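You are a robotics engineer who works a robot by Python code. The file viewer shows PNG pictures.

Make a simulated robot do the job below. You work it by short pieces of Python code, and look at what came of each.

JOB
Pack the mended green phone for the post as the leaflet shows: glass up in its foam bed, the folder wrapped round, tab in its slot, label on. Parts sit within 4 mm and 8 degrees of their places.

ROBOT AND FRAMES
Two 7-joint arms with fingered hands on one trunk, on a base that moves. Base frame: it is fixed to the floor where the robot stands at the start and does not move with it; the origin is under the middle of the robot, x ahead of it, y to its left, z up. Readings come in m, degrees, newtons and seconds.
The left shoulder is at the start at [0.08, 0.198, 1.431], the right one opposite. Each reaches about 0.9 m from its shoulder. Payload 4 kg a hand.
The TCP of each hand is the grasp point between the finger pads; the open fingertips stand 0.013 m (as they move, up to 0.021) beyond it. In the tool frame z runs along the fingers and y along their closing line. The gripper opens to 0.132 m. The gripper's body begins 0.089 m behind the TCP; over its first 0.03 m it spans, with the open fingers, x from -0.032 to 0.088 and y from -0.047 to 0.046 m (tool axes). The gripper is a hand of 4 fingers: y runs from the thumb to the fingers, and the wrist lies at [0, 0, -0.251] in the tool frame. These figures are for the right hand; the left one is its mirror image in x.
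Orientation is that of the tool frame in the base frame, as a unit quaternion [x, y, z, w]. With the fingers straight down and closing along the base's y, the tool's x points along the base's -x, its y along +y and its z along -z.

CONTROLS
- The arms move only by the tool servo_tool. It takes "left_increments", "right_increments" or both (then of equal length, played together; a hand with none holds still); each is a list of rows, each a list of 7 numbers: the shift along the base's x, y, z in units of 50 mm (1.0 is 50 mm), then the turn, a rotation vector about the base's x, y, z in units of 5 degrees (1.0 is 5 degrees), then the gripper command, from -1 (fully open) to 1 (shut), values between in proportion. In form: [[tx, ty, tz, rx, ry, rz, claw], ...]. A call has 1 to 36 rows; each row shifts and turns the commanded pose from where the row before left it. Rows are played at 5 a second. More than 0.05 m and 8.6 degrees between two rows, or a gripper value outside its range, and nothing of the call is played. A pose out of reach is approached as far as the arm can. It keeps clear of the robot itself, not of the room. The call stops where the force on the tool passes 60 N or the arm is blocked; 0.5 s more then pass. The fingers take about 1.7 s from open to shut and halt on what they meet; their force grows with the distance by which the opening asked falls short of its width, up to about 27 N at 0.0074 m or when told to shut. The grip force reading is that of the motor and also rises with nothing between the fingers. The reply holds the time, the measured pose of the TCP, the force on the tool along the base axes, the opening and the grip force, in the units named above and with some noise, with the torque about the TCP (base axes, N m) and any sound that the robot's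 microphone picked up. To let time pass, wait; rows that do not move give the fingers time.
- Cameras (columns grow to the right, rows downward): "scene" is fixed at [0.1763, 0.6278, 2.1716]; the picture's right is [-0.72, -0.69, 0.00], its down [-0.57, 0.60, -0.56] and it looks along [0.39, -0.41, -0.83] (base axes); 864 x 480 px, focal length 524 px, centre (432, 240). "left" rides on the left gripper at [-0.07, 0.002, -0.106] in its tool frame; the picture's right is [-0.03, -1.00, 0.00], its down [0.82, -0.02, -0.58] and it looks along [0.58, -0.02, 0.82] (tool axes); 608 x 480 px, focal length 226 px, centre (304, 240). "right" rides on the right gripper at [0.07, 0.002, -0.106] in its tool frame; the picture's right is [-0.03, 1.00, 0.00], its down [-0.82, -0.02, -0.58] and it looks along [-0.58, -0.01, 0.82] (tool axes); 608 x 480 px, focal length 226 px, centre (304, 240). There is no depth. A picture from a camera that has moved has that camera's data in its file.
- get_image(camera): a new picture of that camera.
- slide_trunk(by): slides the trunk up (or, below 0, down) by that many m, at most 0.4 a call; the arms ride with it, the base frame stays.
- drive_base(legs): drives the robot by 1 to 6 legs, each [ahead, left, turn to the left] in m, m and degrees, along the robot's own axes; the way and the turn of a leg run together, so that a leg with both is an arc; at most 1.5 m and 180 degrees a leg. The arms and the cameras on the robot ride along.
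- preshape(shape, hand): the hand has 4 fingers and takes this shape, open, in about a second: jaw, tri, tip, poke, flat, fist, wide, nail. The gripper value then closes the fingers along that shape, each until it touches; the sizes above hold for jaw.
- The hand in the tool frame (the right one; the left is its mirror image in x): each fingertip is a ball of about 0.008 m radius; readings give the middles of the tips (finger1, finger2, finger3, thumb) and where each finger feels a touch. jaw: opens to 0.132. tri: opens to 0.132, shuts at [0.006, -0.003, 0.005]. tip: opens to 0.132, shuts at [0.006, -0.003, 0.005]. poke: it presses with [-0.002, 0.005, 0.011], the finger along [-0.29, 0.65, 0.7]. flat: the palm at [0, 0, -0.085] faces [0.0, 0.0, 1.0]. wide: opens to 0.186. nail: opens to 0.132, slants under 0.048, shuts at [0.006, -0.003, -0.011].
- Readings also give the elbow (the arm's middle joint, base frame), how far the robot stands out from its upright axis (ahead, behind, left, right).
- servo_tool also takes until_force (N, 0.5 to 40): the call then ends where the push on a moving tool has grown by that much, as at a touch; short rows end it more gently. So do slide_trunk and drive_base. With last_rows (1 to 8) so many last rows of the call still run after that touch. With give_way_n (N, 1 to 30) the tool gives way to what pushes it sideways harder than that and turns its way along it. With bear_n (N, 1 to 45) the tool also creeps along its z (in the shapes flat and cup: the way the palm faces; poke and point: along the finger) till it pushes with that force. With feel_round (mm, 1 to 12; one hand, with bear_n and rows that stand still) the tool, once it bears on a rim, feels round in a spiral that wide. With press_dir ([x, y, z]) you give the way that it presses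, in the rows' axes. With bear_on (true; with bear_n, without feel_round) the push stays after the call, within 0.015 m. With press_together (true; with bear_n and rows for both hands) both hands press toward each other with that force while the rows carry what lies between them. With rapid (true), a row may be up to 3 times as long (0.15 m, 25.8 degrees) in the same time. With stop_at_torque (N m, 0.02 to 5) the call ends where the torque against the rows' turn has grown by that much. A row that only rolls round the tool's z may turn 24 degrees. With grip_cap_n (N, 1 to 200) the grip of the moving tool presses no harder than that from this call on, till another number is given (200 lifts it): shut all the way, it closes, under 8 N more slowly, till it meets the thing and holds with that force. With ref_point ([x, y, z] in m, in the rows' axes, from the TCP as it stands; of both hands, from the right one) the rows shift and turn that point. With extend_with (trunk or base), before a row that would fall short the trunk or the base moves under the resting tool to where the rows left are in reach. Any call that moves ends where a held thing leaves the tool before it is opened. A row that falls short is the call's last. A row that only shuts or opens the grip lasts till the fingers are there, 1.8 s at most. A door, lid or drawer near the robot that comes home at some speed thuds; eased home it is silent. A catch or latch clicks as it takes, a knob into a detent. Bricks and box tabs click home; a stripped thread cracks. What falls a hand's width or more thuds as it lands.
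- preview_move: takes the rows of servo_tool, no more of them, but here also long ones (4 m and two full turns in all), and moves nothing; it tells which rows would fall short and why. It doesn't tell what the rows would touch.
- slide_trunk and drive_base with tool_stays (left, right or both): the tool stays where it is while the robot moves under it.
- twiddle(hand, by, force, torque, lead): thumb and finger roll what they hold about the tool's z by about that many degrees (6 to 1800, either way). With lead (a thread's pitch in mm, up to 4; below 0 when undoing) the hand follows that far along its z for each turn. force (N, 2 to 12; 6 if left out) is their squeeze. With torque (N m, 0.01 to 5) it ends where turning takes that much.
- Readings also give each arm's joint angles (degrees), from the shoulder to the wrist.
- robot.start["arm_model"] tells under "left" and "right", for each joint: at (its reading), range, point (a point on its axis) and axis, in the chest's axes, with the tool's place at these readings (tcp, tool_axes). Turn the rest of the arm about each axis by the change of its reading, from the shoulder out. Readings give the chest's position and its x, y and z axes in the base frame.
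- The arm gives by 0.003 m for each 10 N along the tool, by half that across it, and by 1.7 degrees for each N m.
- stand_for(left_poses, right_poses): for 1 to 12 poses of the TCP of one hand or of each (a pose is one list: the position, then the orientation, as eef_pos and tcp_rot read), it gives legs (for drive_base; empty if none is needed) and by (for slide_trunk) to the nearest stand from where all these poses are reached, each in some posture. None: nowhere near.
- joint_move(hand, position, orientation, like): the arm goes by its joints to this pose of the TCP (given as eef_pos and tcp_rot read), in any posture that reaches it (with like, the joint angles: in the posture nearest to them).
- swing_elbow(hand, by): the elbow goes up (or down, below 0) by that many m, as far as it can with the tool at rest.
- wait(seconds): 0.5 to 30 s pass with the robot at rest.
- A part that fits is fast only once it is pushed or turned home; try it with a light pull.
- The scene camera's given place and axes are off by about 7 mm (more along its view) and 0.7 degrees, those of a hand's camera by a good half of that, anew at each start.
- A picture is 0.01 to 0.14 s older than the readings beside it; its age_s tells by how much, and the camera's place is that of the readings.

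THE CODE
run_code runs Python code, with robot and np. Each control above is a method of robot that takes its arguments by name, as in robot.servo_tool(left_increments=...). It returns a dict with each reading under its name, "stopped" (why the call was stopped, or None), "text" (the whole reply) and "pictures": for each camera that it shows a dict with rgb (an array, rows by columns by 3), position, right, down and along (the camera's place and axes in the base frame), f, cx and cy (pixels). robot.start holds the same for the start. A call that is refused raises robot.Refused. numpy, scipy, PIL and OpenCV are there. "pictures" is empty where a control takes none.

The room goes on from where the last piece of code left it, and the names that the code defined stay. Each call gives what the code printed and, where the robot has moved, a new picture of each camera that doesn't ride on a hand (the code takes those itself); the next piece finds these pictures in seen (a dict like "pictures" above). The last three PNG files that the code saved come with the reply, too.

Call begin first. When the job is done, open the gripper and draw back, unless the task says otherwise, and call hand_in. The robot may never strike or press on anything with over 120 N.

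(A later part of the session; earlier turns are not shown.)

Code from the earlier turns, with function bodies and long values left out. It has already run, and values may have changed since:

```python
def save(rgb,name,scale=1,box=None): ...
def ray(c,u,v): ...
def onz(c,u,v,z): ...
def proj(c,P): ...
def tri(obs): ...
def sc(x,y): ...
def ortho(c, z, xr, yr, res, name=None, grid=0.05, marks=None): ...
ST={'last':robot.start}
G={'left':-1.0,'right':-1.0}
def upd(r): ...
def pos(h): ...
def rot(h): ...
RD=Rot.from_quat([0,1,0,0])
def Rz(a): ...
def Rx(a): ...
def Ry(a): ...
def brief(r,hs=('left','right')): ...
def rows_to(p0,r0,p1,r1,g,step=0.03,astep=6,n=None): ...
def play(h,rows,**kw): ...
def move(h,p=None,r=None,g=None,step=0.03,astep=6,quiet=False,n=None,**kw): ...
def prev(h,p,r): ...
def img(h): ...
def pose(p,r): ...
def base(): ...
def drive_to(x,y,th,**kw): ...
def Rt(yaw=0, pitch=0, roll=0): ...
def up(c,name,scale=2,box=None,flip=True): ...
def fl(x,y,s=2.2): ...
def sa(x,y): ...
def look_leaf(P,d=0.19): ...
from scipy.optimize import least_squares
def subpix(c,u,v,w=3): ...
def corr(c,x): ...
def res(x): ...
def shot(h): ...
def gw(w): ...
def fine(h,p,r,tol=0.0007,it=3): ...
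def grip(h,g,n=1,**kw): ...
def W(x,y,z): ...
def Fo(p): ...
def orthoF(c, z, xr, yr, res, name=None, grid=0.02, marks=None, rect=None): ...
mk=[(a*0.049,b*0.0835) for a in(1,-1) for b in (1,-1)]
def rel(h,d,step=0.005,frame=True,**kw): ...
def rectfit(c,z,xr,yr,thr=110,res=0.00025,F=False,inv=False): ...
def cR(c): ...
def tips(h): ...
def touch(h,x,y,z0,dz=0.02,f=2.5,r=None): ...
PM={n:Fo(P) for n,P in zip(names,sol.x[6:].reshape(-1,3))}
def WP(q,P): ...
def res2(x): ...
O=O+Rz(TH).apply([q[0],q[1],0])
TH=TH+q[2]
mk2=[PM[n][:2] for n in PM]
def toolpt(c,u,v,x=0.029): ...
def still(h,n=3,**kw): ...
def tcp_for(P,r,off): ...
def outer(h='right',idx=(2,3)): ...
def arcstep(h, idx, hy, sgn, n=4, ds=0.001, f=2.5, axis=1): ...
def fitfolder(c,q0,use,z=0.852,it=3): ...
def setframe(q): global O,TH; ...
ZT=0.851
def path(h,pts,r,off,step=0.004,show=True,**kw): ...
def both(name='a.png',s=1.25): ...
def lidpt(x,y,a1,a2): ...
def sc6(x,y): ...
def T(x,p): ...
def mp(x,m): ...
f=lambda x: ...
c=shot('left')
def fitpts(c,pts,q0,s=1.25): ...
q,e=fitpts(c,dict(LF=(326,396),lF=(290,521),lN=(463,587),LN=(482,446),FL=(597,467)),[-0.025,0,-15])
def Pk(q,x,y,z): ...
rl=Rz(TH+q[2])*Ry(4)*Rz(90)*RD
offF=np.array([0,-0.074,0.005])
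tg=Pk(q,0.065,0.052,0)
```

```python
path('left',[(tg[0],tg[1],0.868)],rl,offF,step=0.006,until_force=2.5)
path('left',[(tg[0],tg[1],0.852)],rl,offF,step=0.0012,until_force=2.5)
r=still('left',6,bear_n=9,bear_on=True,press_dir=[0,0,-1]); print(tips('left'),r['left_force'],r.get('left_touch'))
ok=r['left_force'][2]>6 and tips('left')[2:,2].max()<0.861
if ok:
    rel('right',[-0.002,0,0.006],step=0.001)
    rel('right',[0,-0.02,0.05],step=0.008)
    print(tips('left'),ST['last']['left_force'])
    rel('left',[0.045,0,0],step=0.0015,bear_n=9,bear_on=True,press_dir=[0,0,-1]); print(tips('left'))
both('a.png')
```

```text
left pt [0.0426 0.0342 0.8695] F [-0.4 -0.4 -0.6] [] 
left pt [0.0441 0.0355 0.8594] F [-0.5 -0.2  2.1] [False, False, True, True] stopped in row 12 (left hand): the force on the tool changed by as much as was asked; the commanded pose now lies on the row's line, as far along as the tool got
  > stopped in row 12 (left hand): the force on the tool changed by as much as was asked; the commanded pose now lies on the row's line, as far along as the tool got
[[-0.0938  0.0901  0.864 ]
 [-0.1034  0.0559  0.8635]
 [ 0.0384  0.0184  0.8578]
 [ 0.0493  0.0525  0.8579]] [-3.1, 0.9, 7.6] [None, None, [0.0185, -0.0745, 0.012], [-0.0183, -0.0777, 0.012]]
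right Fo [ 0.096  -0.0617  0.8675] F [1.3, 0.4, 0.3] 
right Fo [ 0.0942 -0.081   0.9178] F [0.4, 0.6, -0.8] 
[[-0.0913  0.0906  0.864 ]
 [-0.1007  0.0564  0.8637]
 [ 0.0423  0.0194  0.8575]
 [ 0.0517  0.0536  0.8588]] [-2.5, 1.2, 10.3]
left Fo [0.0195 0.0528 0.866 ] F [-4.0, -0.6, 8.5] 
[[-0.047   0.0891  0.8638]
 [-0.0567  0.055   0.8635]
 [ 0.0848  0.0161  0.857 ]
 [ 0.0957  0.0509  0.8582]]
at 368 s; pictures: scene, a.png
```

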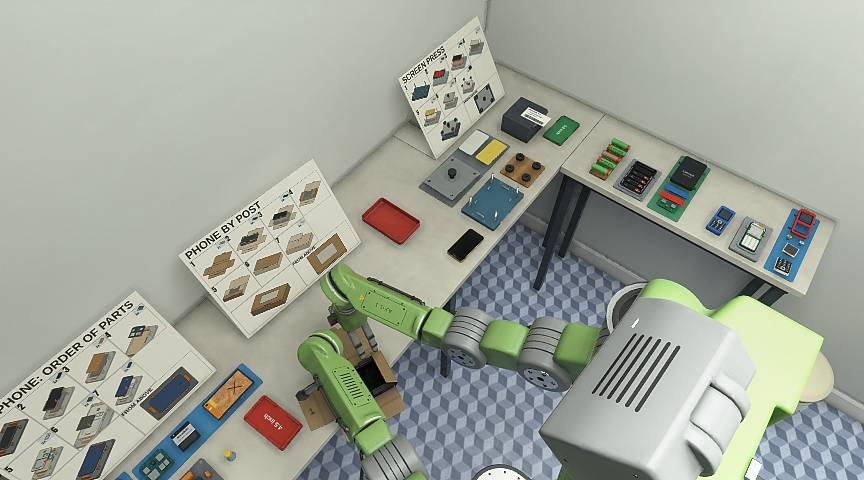

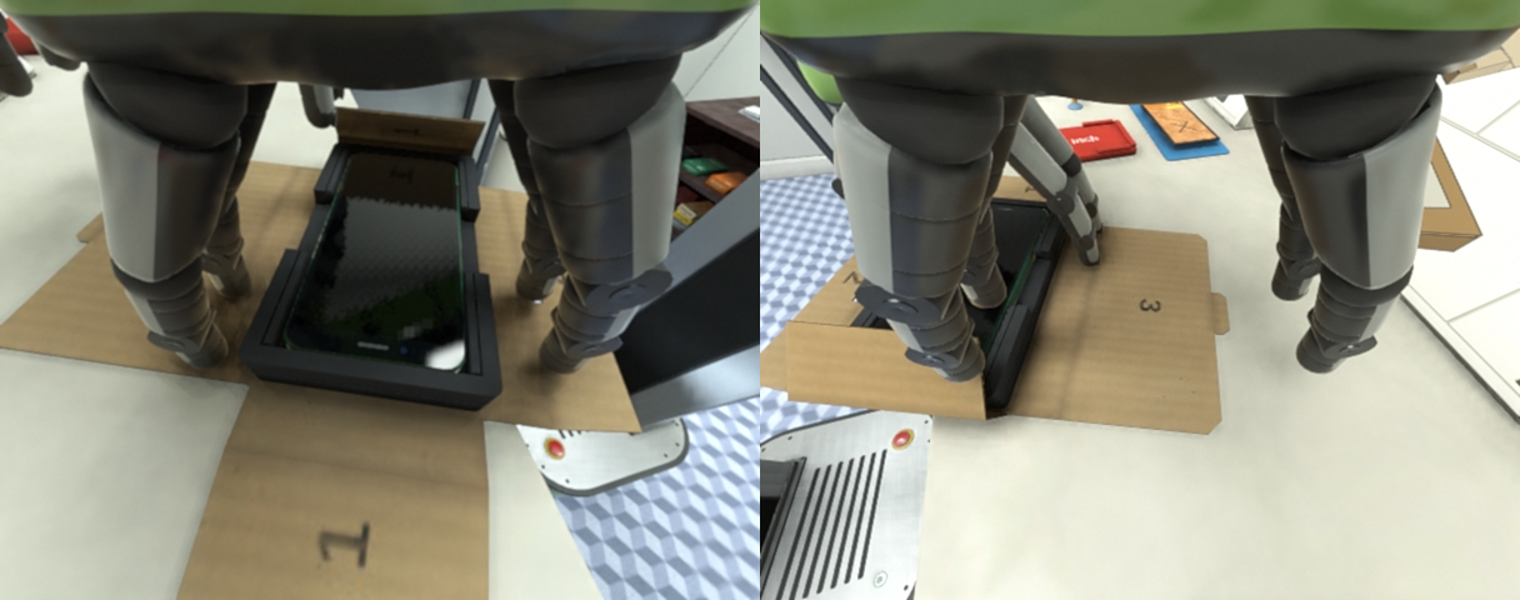

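```python
rel('right',[0,0,0.06],step=0.012)
rel('left',[-0.002,0,0.006],step=0.001)
rel('left',[0,0,0.07],step=0.012)
move('right',W(0.0,-0.2,1.06),Rt(90,0))
move('left',W(-0.02,0.2,1.06),Rt(90,0))
r=upd(robot.slide_trunk(by=-0.07)); brief(r)
move('right',W(-0.01,0.0,0.98),Rt(0,-8)); upd(robot.wait(seconds=0.5)); c=D3=shot('right'); up(c,'a.png',2)
orthoF(c,0.852,(-0.15,0.22),(-0.19,0.19),0.00035,'b.png');
```

```text
right Fo [ 0.0955 -0.0809  0.9779] F [0.2, -0.3, -0.3] 
left Fo [0.0169 0.0533 0.8693] F [1.1, -0.8, 1.7] 
left Fo [0.0151 0.0527 0.939 ] F [-0.6, 0.1, 0.2] 
right [0.6348 0.2291 1.0612] rpy [-0.3  0.2 95.4] F [-0.6, 0.0, -0.3] w 0.1309 gf 0.1
  > right joints allow a turn about the tool's z of: [240.0, -130.0]
left [0.58   0.6285 1.0602] rpy [-0.4  0.1 94.9] F [0.3, -0.5, -0.1] w 0.1302 gf 0.1
  > left joints allow a turn about the tool's z of: [120.0, -240.0]
left [0.5795 0.6289 0.9913] rpy [-0.2  0.  95.2] F [-0.1, 0.0, 0.2] w 0.1302 gf 0.2
right [0.6346 0.2297 0.9893] rpy [-0.3  0.2 95.4] F [0.1, -0.3, 0.1] w 0.1309 gf 0.1
right [0.6098 0.4285 0.9793] rpy [-0.2  7.9  5. ] F [-0.5, 0.0, 0.8] w 0.1309 gf 0.1
  > right joints allow a turn about the tool's z of: [130.0, -240.0]
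at 383 s; pictures: scene, a.png, b.png
```

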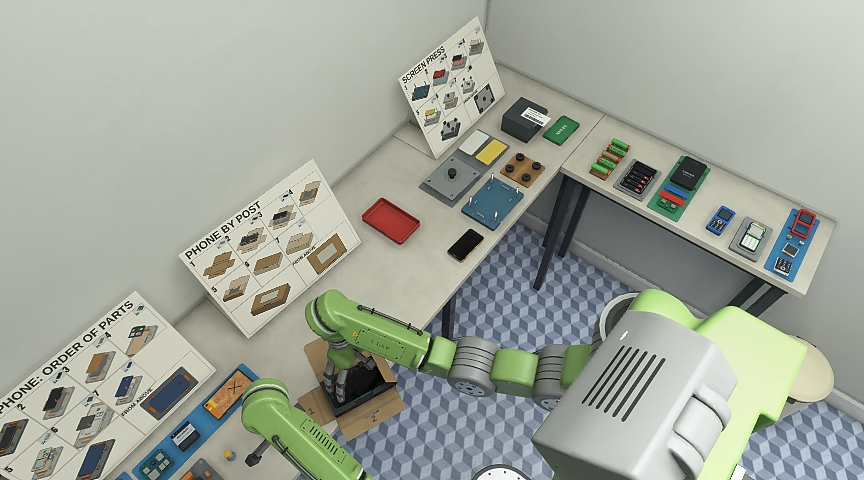

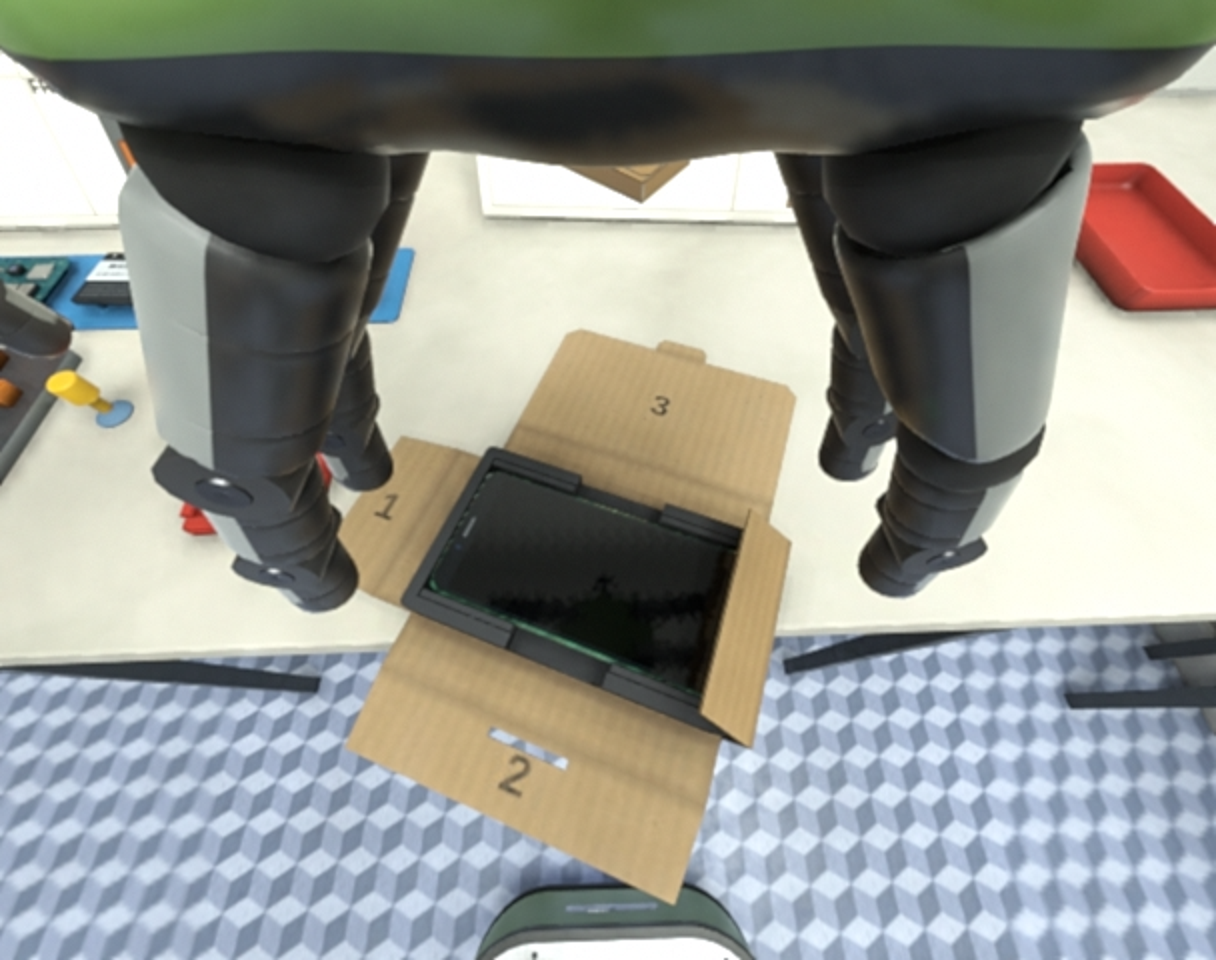

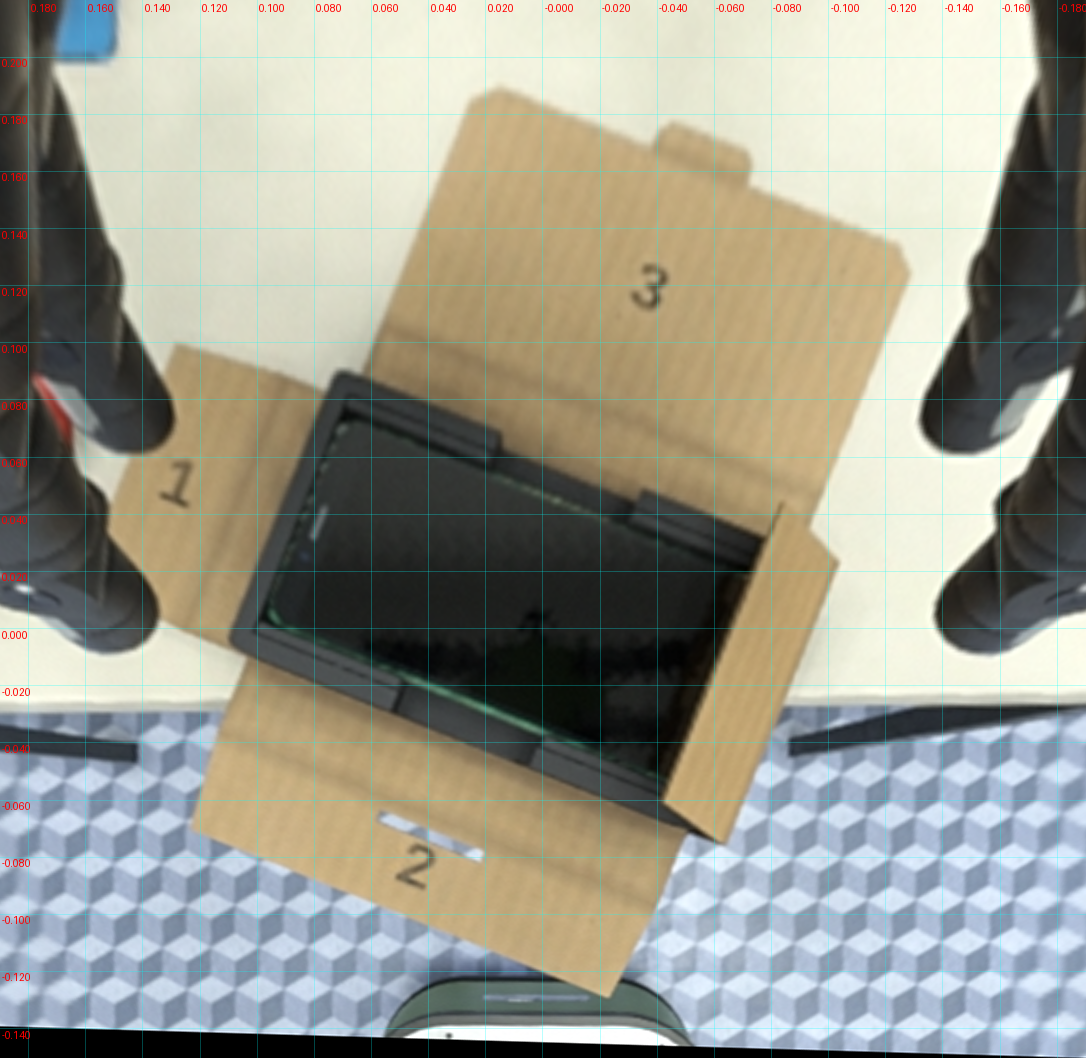

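```python
O0,TH0=O.copy(),TH     # bench frame: edge at x=-0.024
q,e=fitpts(D3,dict(lF=(402,437),FL=(347,747),FR=(674,904),LN=(411,613),n3=(660,406)),[0,0,-20],s=2); print(q,e)
move('right',W(-0.01,-0.03,0.98),Rt(0,0),quiet=True)
drive_to(0.11,0.385,5.2)
def lid_pin(h,q,px=0.087,f=7,yawadd=0):
    r=Rz(TH+q[2]+yawadd)*RD
    G[h]=-1
    move(h,WP(q,[px,0,0.94]),r,step=0.02,quiet=True)
    move(h,WP(q,[px,0,0.873]),r,step=0.008,until_force=3,quiet=True)
    play(h,[[0,0,-0.001/0.05,0,0,0,G[h]]]*15,until_force=2.5)
    res=still(h,5,bear_n=f); print(tips(h),res[h+'_force'],[t is not None for t in (res.get(h+'_touch') or [])])
def drag(h,q,q1,f=7,step=0.003,astep=1.2):
    # move the pinned packet from pose q to q1
    n=int(np.ceil(max(np.hypot(*(np.array(q1[:2])-q[:2]))/step,abs(q1[2]-q[2])/astep)))
    loc=Rz(-TH-q[2]).apply(pos(h)-WP(q,[0,0,0])); loc[2]=0
    Ps=[WP(np.array(q)+(np.array(q1)-q)*i/n,loc) for i in range(n+1)]
    rows=[list((Ps[i+1]-Ps[i])/0.05)+[0,0,(q1[2]-q[2])/n/5,G[h]] for i in range(n)]
    r=play(h,rows,bear_n=f); brief(r,(h,)); return r
lid_pin('right',q)
q1=np.array([0.024,-0.015,q[2]+10]); drag('right',q,q1)
c=shot('right'); up(c,'a.png',1.5)
```

```text
[  0.0041   0.0083 -21.861 ] 1.1982652917583323
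base [0.1103, 0.383, 4.9] None
[[ 0.0954  0.0519  0.8587]
 [ 0.1286  0.0382  0.8575]
 [ 0.0732 -0.0996  0.8587]
 [ 0.0397 -0.0854  0.8581]] [-0.8, -0.3, 9.0] [True, True, True, True]
right [0.7298 0.4067 0.8632] rpy [ 0.   0.  -7.1] F [-3.1, 1.5, 7.0] w 0.1319 gf 0.0
  > right joints allow a turn about the tool's z of: [80.0, -260.0]
at 397 s; pictures: scene, a.png
```

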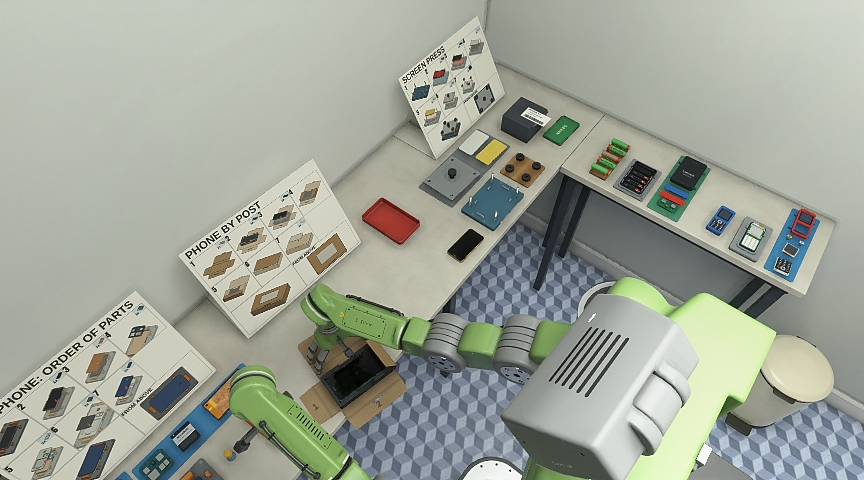

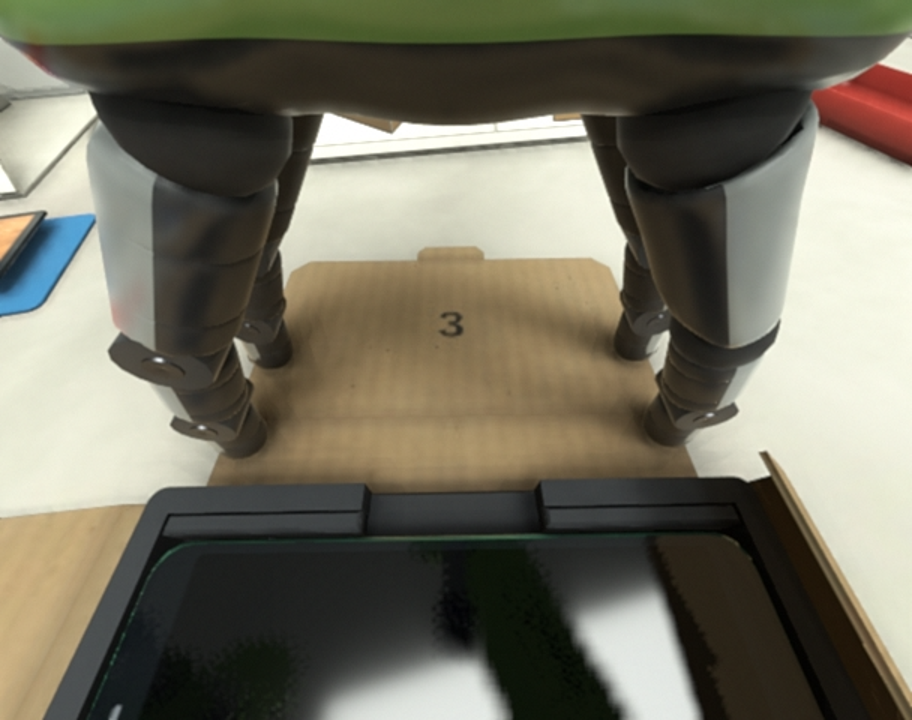

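```python
q2=np.array([0.024,-0.015,15.5]); drag('right',q1,q2)
def liftoff(h,dz=0.06):
    rel(h,[0,0,0.006],step=0.0015); rel(h,[0,0,dz],step=0.012)
liftoff('right')
move('right',WP(q2,[-0.015,0,0.98]),Rz(15)*Rt(0,-8)); upd(robot.wait(seconds=0.5)); c=D4=shot('right'); up(c,'a.png',2)
q,e=fitfolder(c,q2,['lF','lN','LN','FL','FR']); print(q,e)
setframe(q)
orthoF(c,0.852,(-0.13,0.2),(-0.17,0.17),0.00035,'b.png',marks=mk2)
orthoF(c,0.874,(-0.08,0.08),(-0.12,0.12),0.0002,'c.png',marks=mk);
```

```text
right [0.7263 0.4448 0.8634] rpy [ 0.1 -0.2 20. ] F [-0.3, -2.5, 8.2] w 0.1315 gf 0.1
  > right joints allow a turn about the tool's z of: [100.0, -240.0]
right Fo [0.1055 0.0069 0.8664] F [0.3, -0.2, 0.2] 
right Fo [0.1066 0.0086 0.9279] F [0.5, 1.0, 0.2] 
right [0.6306 0.4099 0.979 ] rpy [ 0.2  7.9 20.3] F [-0.2, 0.0, -0.7] w 0.1316 gf 0.1
  > right joints allow a turn about the tool's z of: [150.0, -220.0]
[ 0.0237 -0.0145 15.7543] [0.3 0.2 1.4 2.  0.1 0.2 0.1 0.3 0.  0.1]
frame [0.6433 0.4162 0.    ] 20.923727591324674
at 406 s; pictures: scene, a.png, b.png, c.png
```

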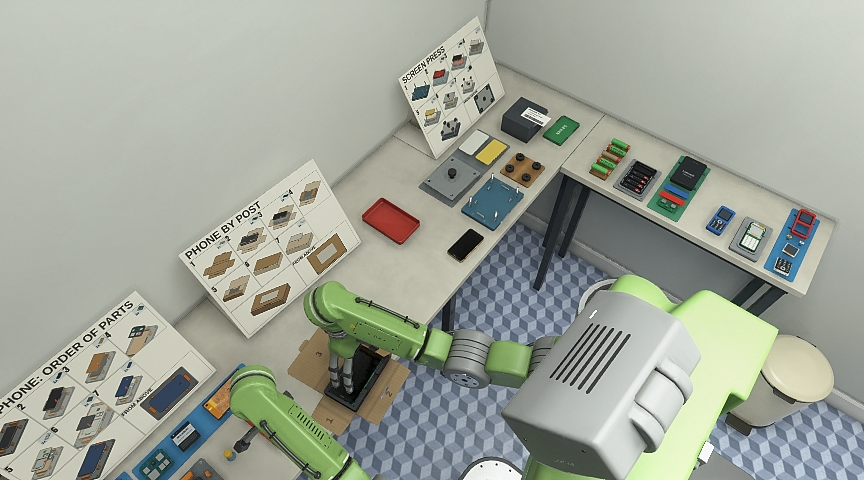

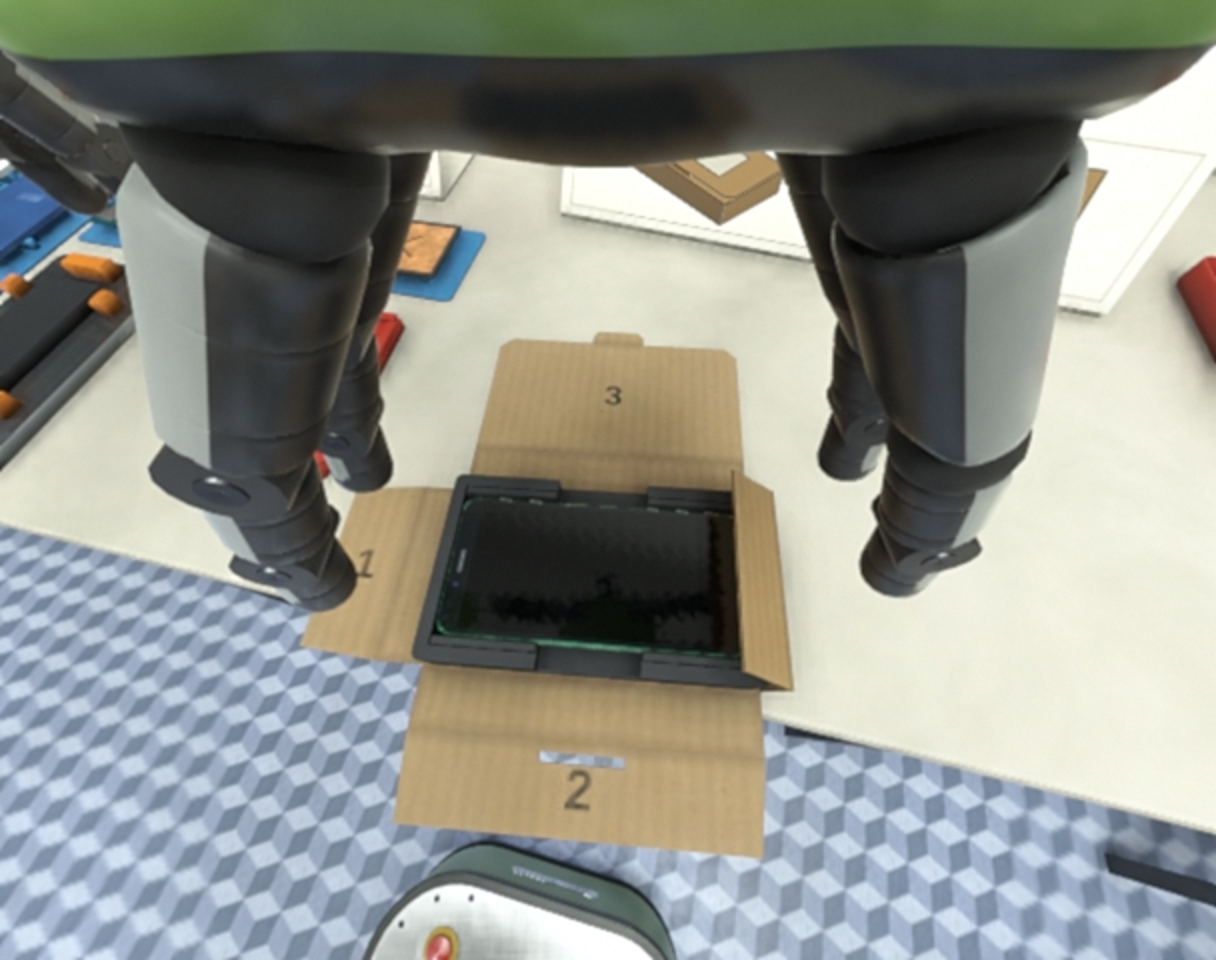

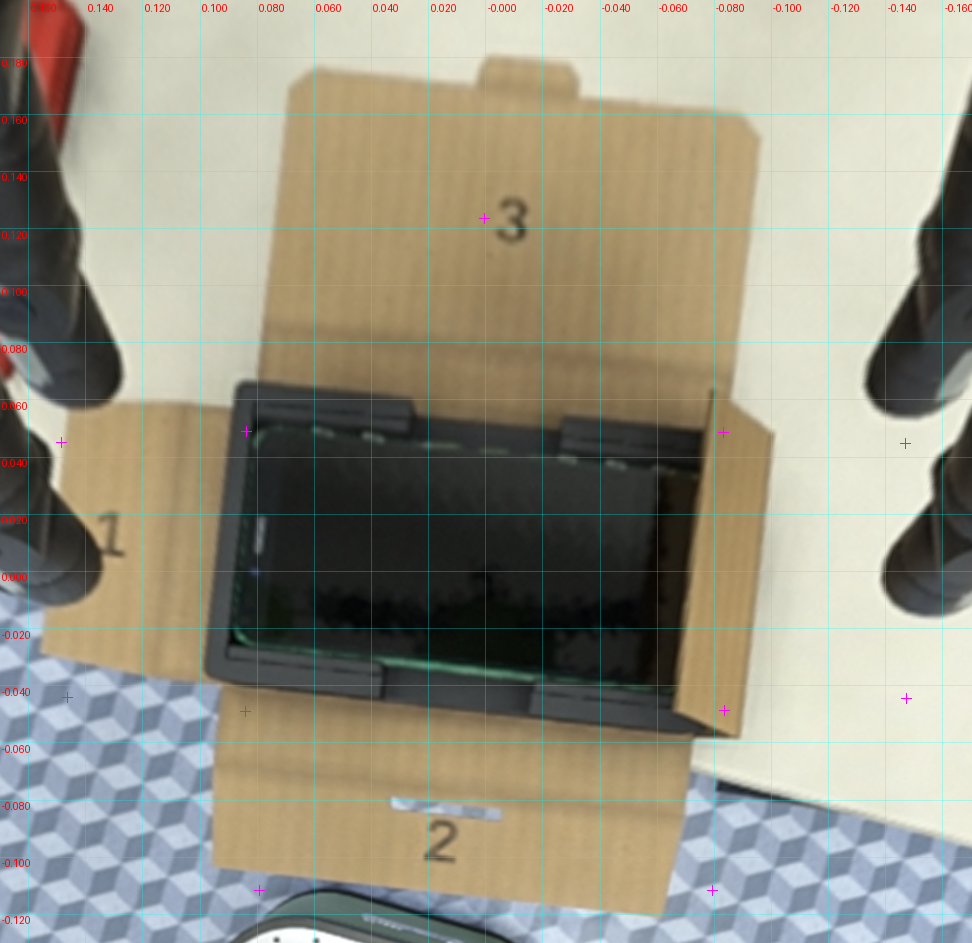

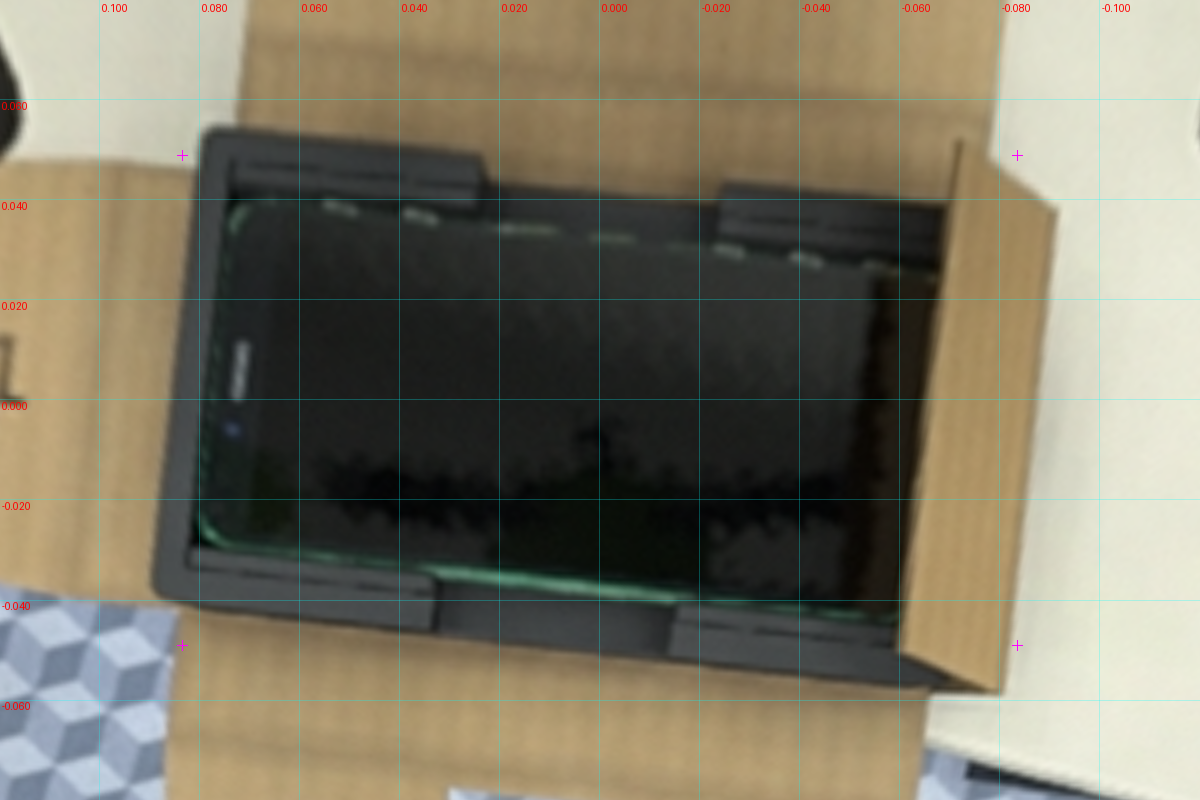

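```python
q,e=fitpts(D4,dict(lN=(302,645),FL=(395,822),FR=(762,856),LN=(422,664),n3=(613,395)),[0,0,-5],s=2); print(q,e)
setframe(q)
orthoF(D4,0.852,(-0.13,0.2),(-0.17,0.17),0.00035,'b.png',marks=mk2)
orthoF(D4,0.874,(-0.08,0.08),(-0.12,0.12),0.0002,'c.png',marks=mk);
def Bn(p): return Rz(-TH0).apply(np.array(p)-O0)
print('bench coords',Bn(O),Bn(W(-0.0445,0.147,0)),Bn(W(-0.036,0.13,0)))
```

```text
[-0.0004  0.0042 -6.4221] 0.9408562694636373
frame [0.6414 0.42   0.    ] 14.501595986368208
bench coords [ 0.0221 -0.0106  0.    ] [-0.0456  0.1273  0.    ] [-0.0345  0.1119  0.    ]
at 406 s; pictures: b.png, c.png
```

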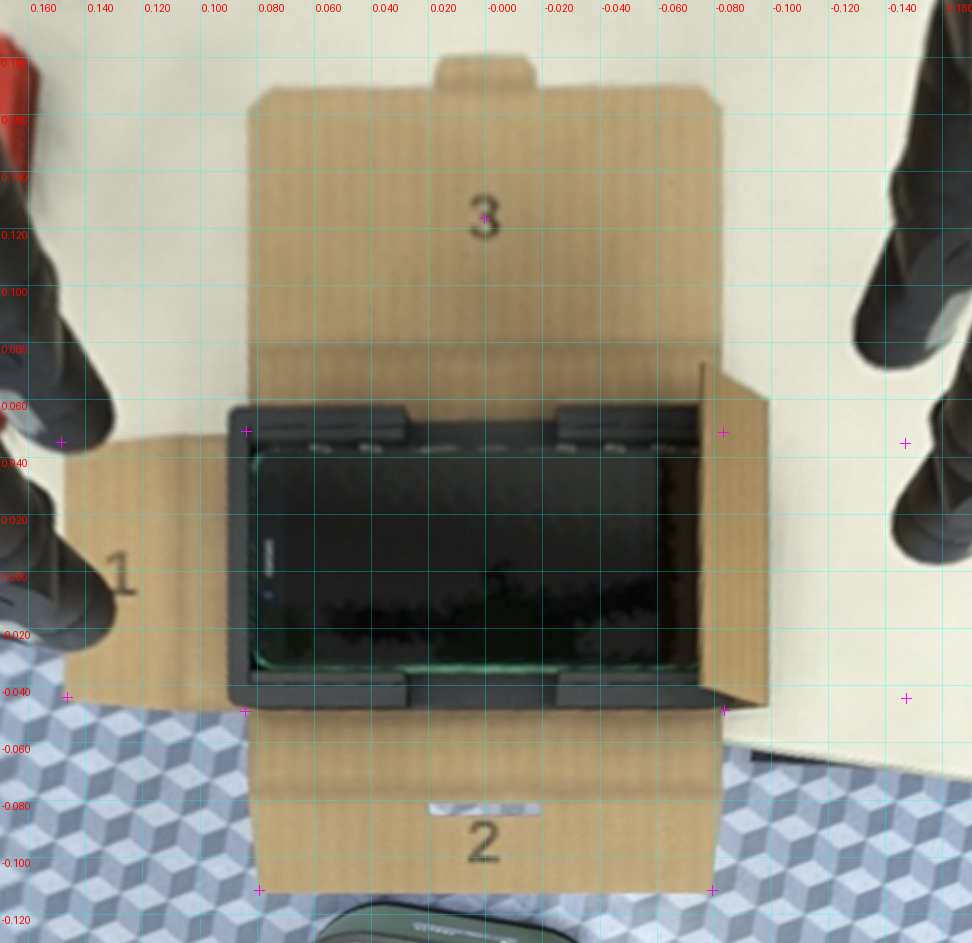

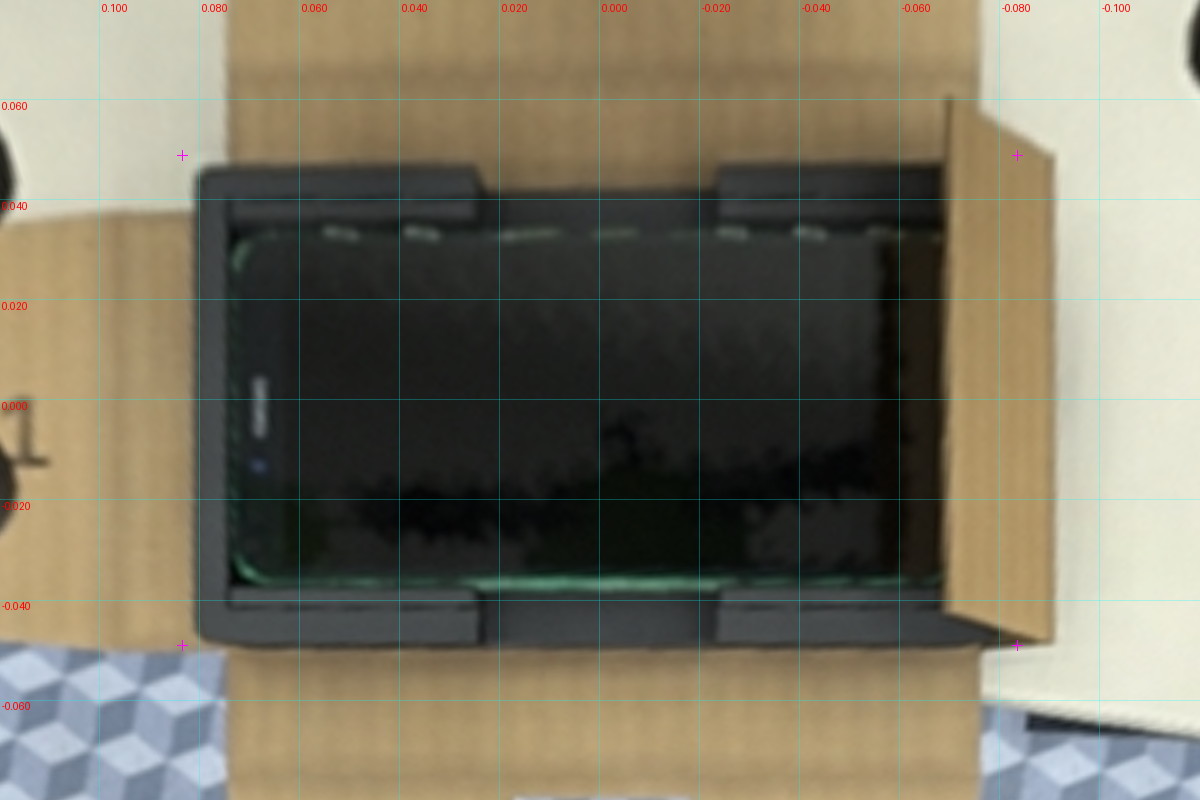

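```python
G['right']=-1
move('right',W(0.004,-0.094,0.95),Rt(0,0),step=0.02,quiet=True)
move('right',W(0.004,-0.094,0.892),Rt(0,0),step=0.01,until_force=3,quiet=True)
play('right',[[0,0,-0.001/0.05,0,0,0,G['right']]]*15,until_force=2.5)
r=still('right',5,bear_n=6,bear_on=True); print(tips('right'),r['right_force'],r.get('right_touch'))
G['left']=gw(0.065)
rl=Rt(90,55); offIl=np.array([-0.018,0.0405,0.005])*[-1,1,1]
move('left',W(-0.06,0.2,0.97),Rt(90,25),step=0.02)
move('left',tcp_for(W(-0.085,0.14,0.90),rl,offIl),rl,step=0.02); print(tips('left'),ST['last']['left_joint angles'])
move('left',tcp_for(W(-0.075,0.134,0.833),rl,offIl),rl,step=0.015)
path('left',[(-0.0385,0.134,0.833)],rl,offIl,step=0.004,until_force=2.5)
print(tips('left'),ST['last']['left_joint angles'])
both('a.png')
```

```text
[[-0.0152 -0.0195  0.8781]
 [ 0.0211 -0.02    0.8778]
 [ 0.0204 -0.168   0.8772]
 [-0.0158 -0.1682  0.8759]] [0.2, -0.9, 5.4] [[0.0181, 0.0738, 0.0109], [-0.018, 0.0746, 0.0107], None, None]
left [0.5327 0.5993 0.969 ] rpy [-25.1   0.3 104.7] F [0.6, 0.2, 0.6] w 0.0659 gf 4.9
  > left joints allow a turn about the tool's z of: [160.0, -200.0]
left [0.5383 0.556  0.9374] rpy [-55.   -0.3 104.4] F [0.0, -0.3, 0.8] w 0.0643 gf 0.1
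  > left joints allow a turn about the tool's z of: [220.0, -140.0]
[[-0.0849  0.1759  0.9022]
 [-0.0846  0.1392  0.9005]
 [-0.0377  0.1391  0.9663]
 [-0.0386  0.1748  0.9672]] [-30.7, -37.9, 21.0, 114.6, 122.5, 67.0, 30.9]
left [0.5489 0.5529 0.869 ] rpy [-55.2   0.  104.4] F [-0.2, -0.6, 0.4] w 0.0643 gf 0.1
  > left joints allow a turn about the tool's z of: [240.0, -130.0]
left pt [-0.0376  0.1332  0.8327] F [-1.3 -0.1  0.5] [] 
[[-0.0379  0.1693  0.8334]
 [-0.0372  0.1326  0.8319]
 [ 0.0095  0.1334  0.8979]
 [ 0.0082  0.1691  0.8986]] [-24.5, -26.9, 15.5, 99.6, 125.8, 53.6, 37.4]
at 421 s; pictures: scene, a.png
```

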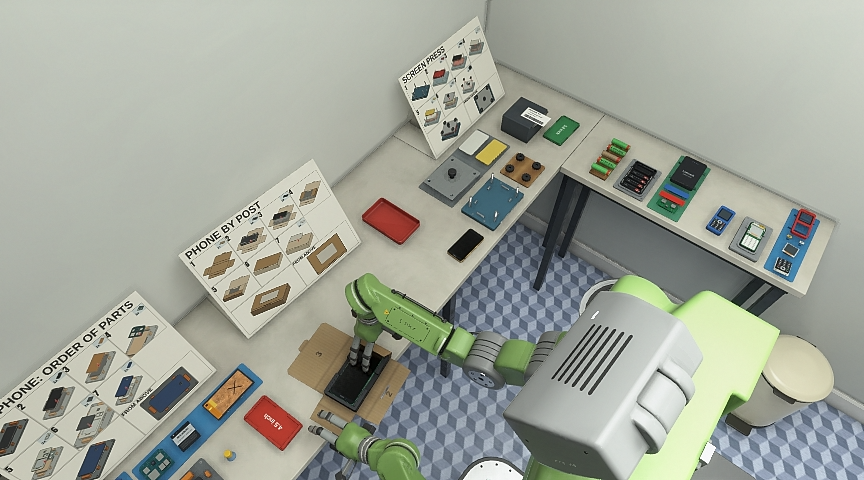

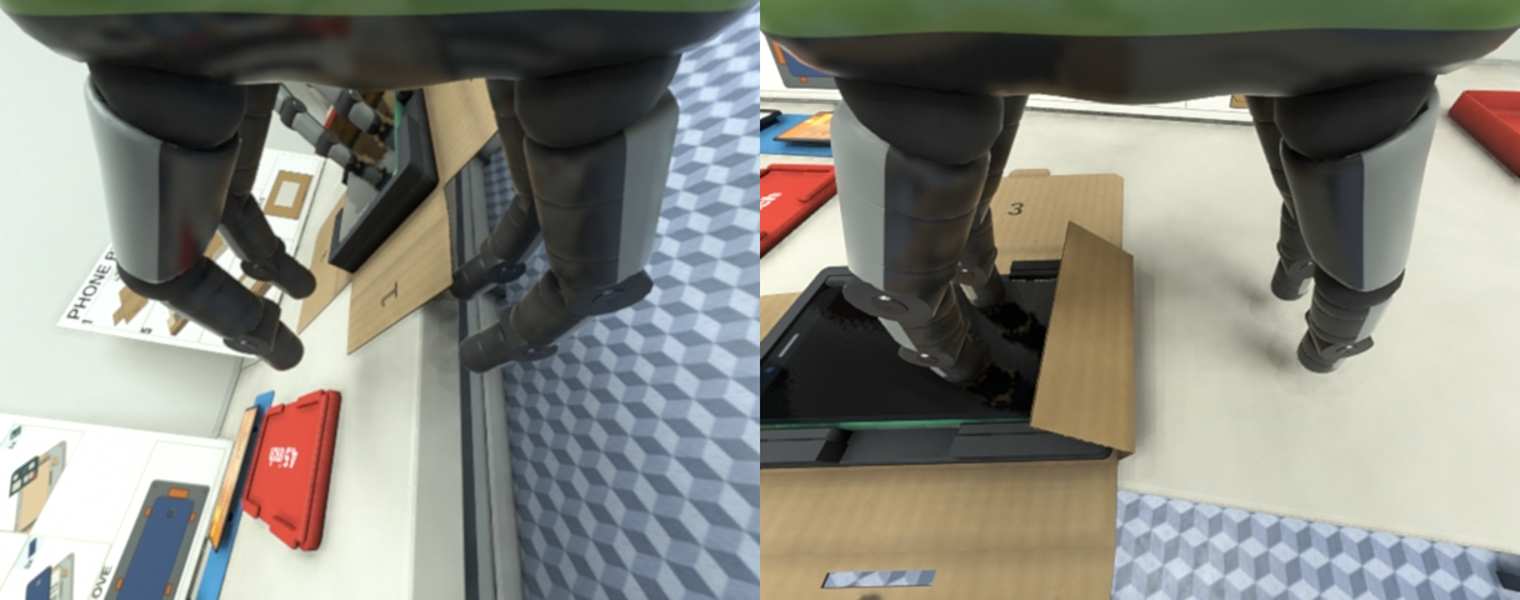

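```python
path('left',[(-0.0375,0.132,ZT-0.005),(-0.0375,0.129,ZT+0.014),(-0.025,0.122,ZT+0.027),(-0.022,0.1135,ZT+0.036)],rl,offIl,step=0.003,until_force=4)
both('a.png')
path('left',[(-0.015,0.102,ZT+0.043),(-0.012,0.0915,ZT+0.047),(-0.01,0.0795,ZT+0.049),(-0.01,0.0685,ZT+0.045),(-0.01,0.064,ZT+0.038)],rl,offIl,step=0.003,until_force=4)
both('b.png')
```

```text
left pt [-0.0233  0.1157  0.8866] F [-0.3  0.4 -1.6] [False, True, False, False] 
left pt [-0.0093  0.0633  0.8902] F [-0.   0.7 -0.1] [False, True, False, False]
at 432 s; pictures: scene, a.png, b.png
```

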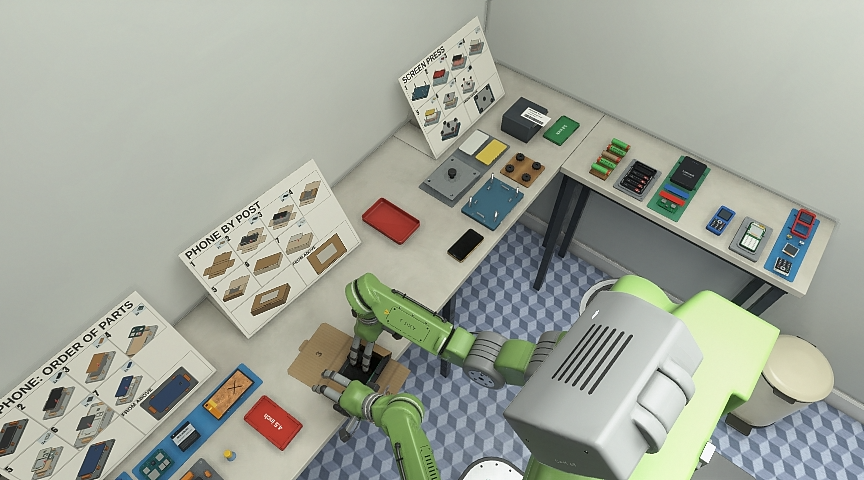

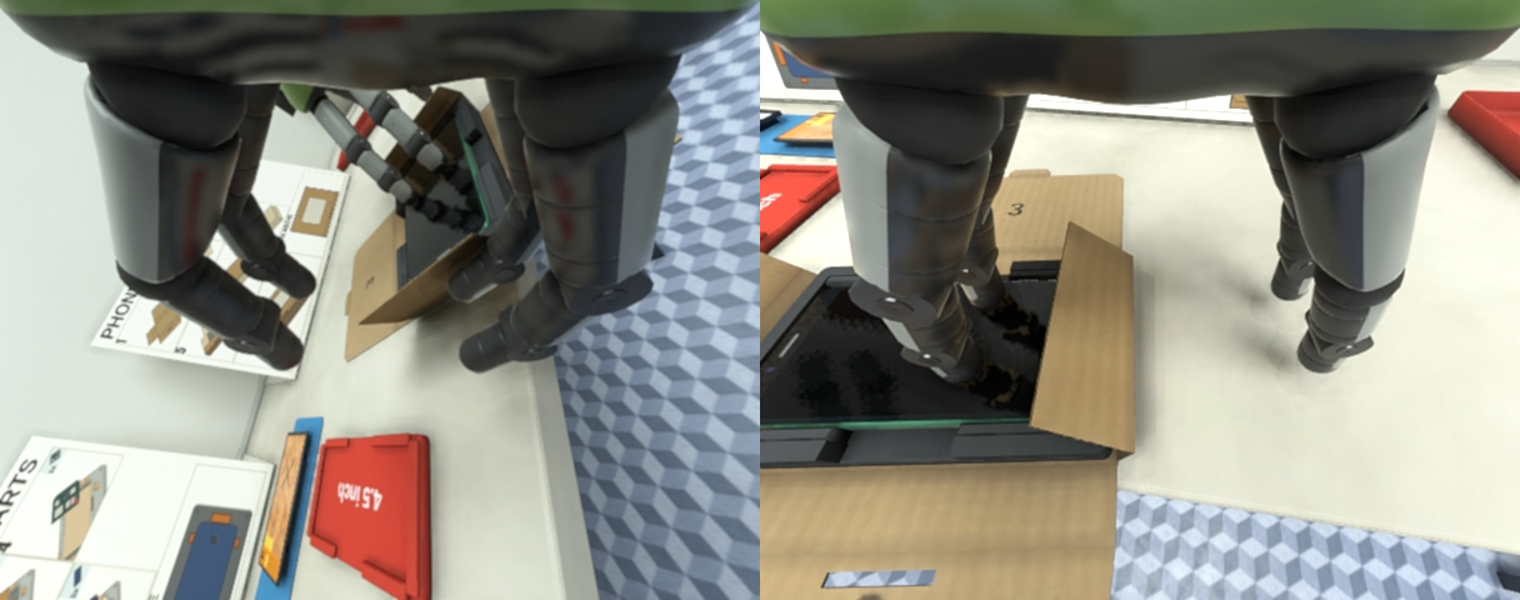

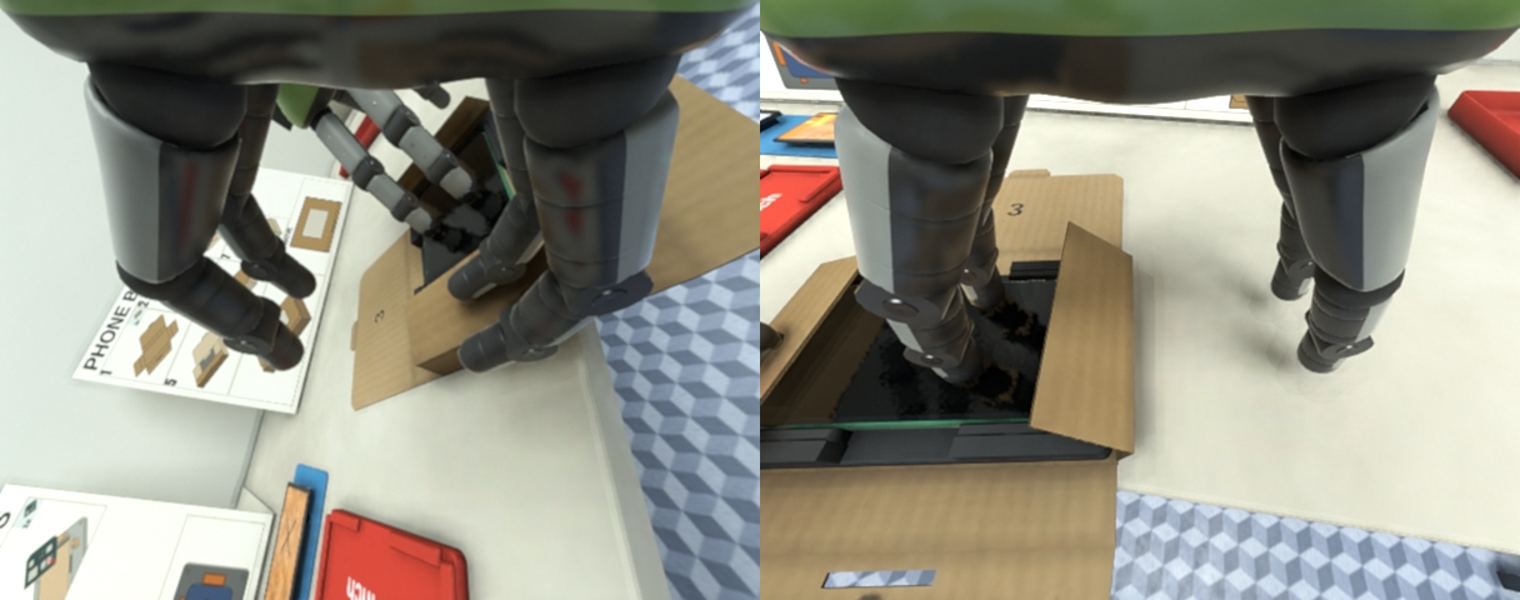

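```python
path('left',[(-0.002,0.066,ZT+0.037),(0.0,0.068,ZT+0.028)],rl,offIl,step=0.0015,until_force=3)
r=still('left',6,bear_n=4,press_dir=[0,0,-1])
rel('left',[0,0.008,0],step=0.001,bear_n=4,press_dir=[0,0,-1])
r=still('left',36,bear_n=14,press_dir=[0,0,-1]); print(tips('left'),r['left_force'],r['right_force'])
both('a.png')
path('left',[(0,0.076,ZT+0.045),(-0.01,0.09,ZT+0.062),(-0.02,0.13,ZT+0.075)],rl,offIl,step=0.004)
liftoff('right',0.07)
move('left',W(-0.05,0.22,0.98),Rt(90,30),step=0.02)
move('right',W(-0.13,0,0.93),Rt(0,25),step=0.02); upd(robot.wait(seconds=0.5)); c=D5=shot('right'); up(c,'b.png',3.5,(130,110,478,340))
```

```text
left pt [-0.0012  0.0661  0.8842] F [ 0.4 -0.1  0.8] [False, True, False, False] stopped in row 12 (left hand): the force on the tool changed by as much as was asked; the commanded pose now lies on the row's line, as far along as the tool got
  > stopped in row 12 (left hand): the force on the tool changed by as much as was asked; the commanded pose now lies on the row's line, as far along as the tool got
left Fo [0.0178 0.0898 0.9193] F [0.5, -2.2, 3.5] 
[[-0.0012  0.1093  0.8818]
 [-0.0013  0.0739  0.8824]
 [ 0.0457  0.0731  0.9465]
 [ 0.045   0.1088  0.9469]] [0.5, 1.0, 14.5] [-0.2, 1.2, 5.8]
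left pt [-0.0197  0.1305  0.9199] F [ 0.3 -1.4 -0.3] [] 
right Fo [ 0.0035 -0.0938  0.8853] F [-0.4, -0.5, 0.9] 
right Fo [ 0.0036 -0.0933  0.9565] F [-0.7, -0.5, -0.1] 
left [0.5355 0.621  0.9787] rpy [-30.2   0.2 104.3] F [-0.4, 0.2, -0.1] w 0.065 gf 0.0
  > left joints allow a turn about the tool's z of: [150.0, -200.0]
right [0.5148 0.3869 0.9312] rpy [  0.  -24.8  14.2] F [0.7, -0.6, 0.6] w 0.1316 gf 0.1
  > right joints allow a turn about the tool's z of: [100.0, -250.0]
at 458 s; pictures: scene, a.png, b.png
```

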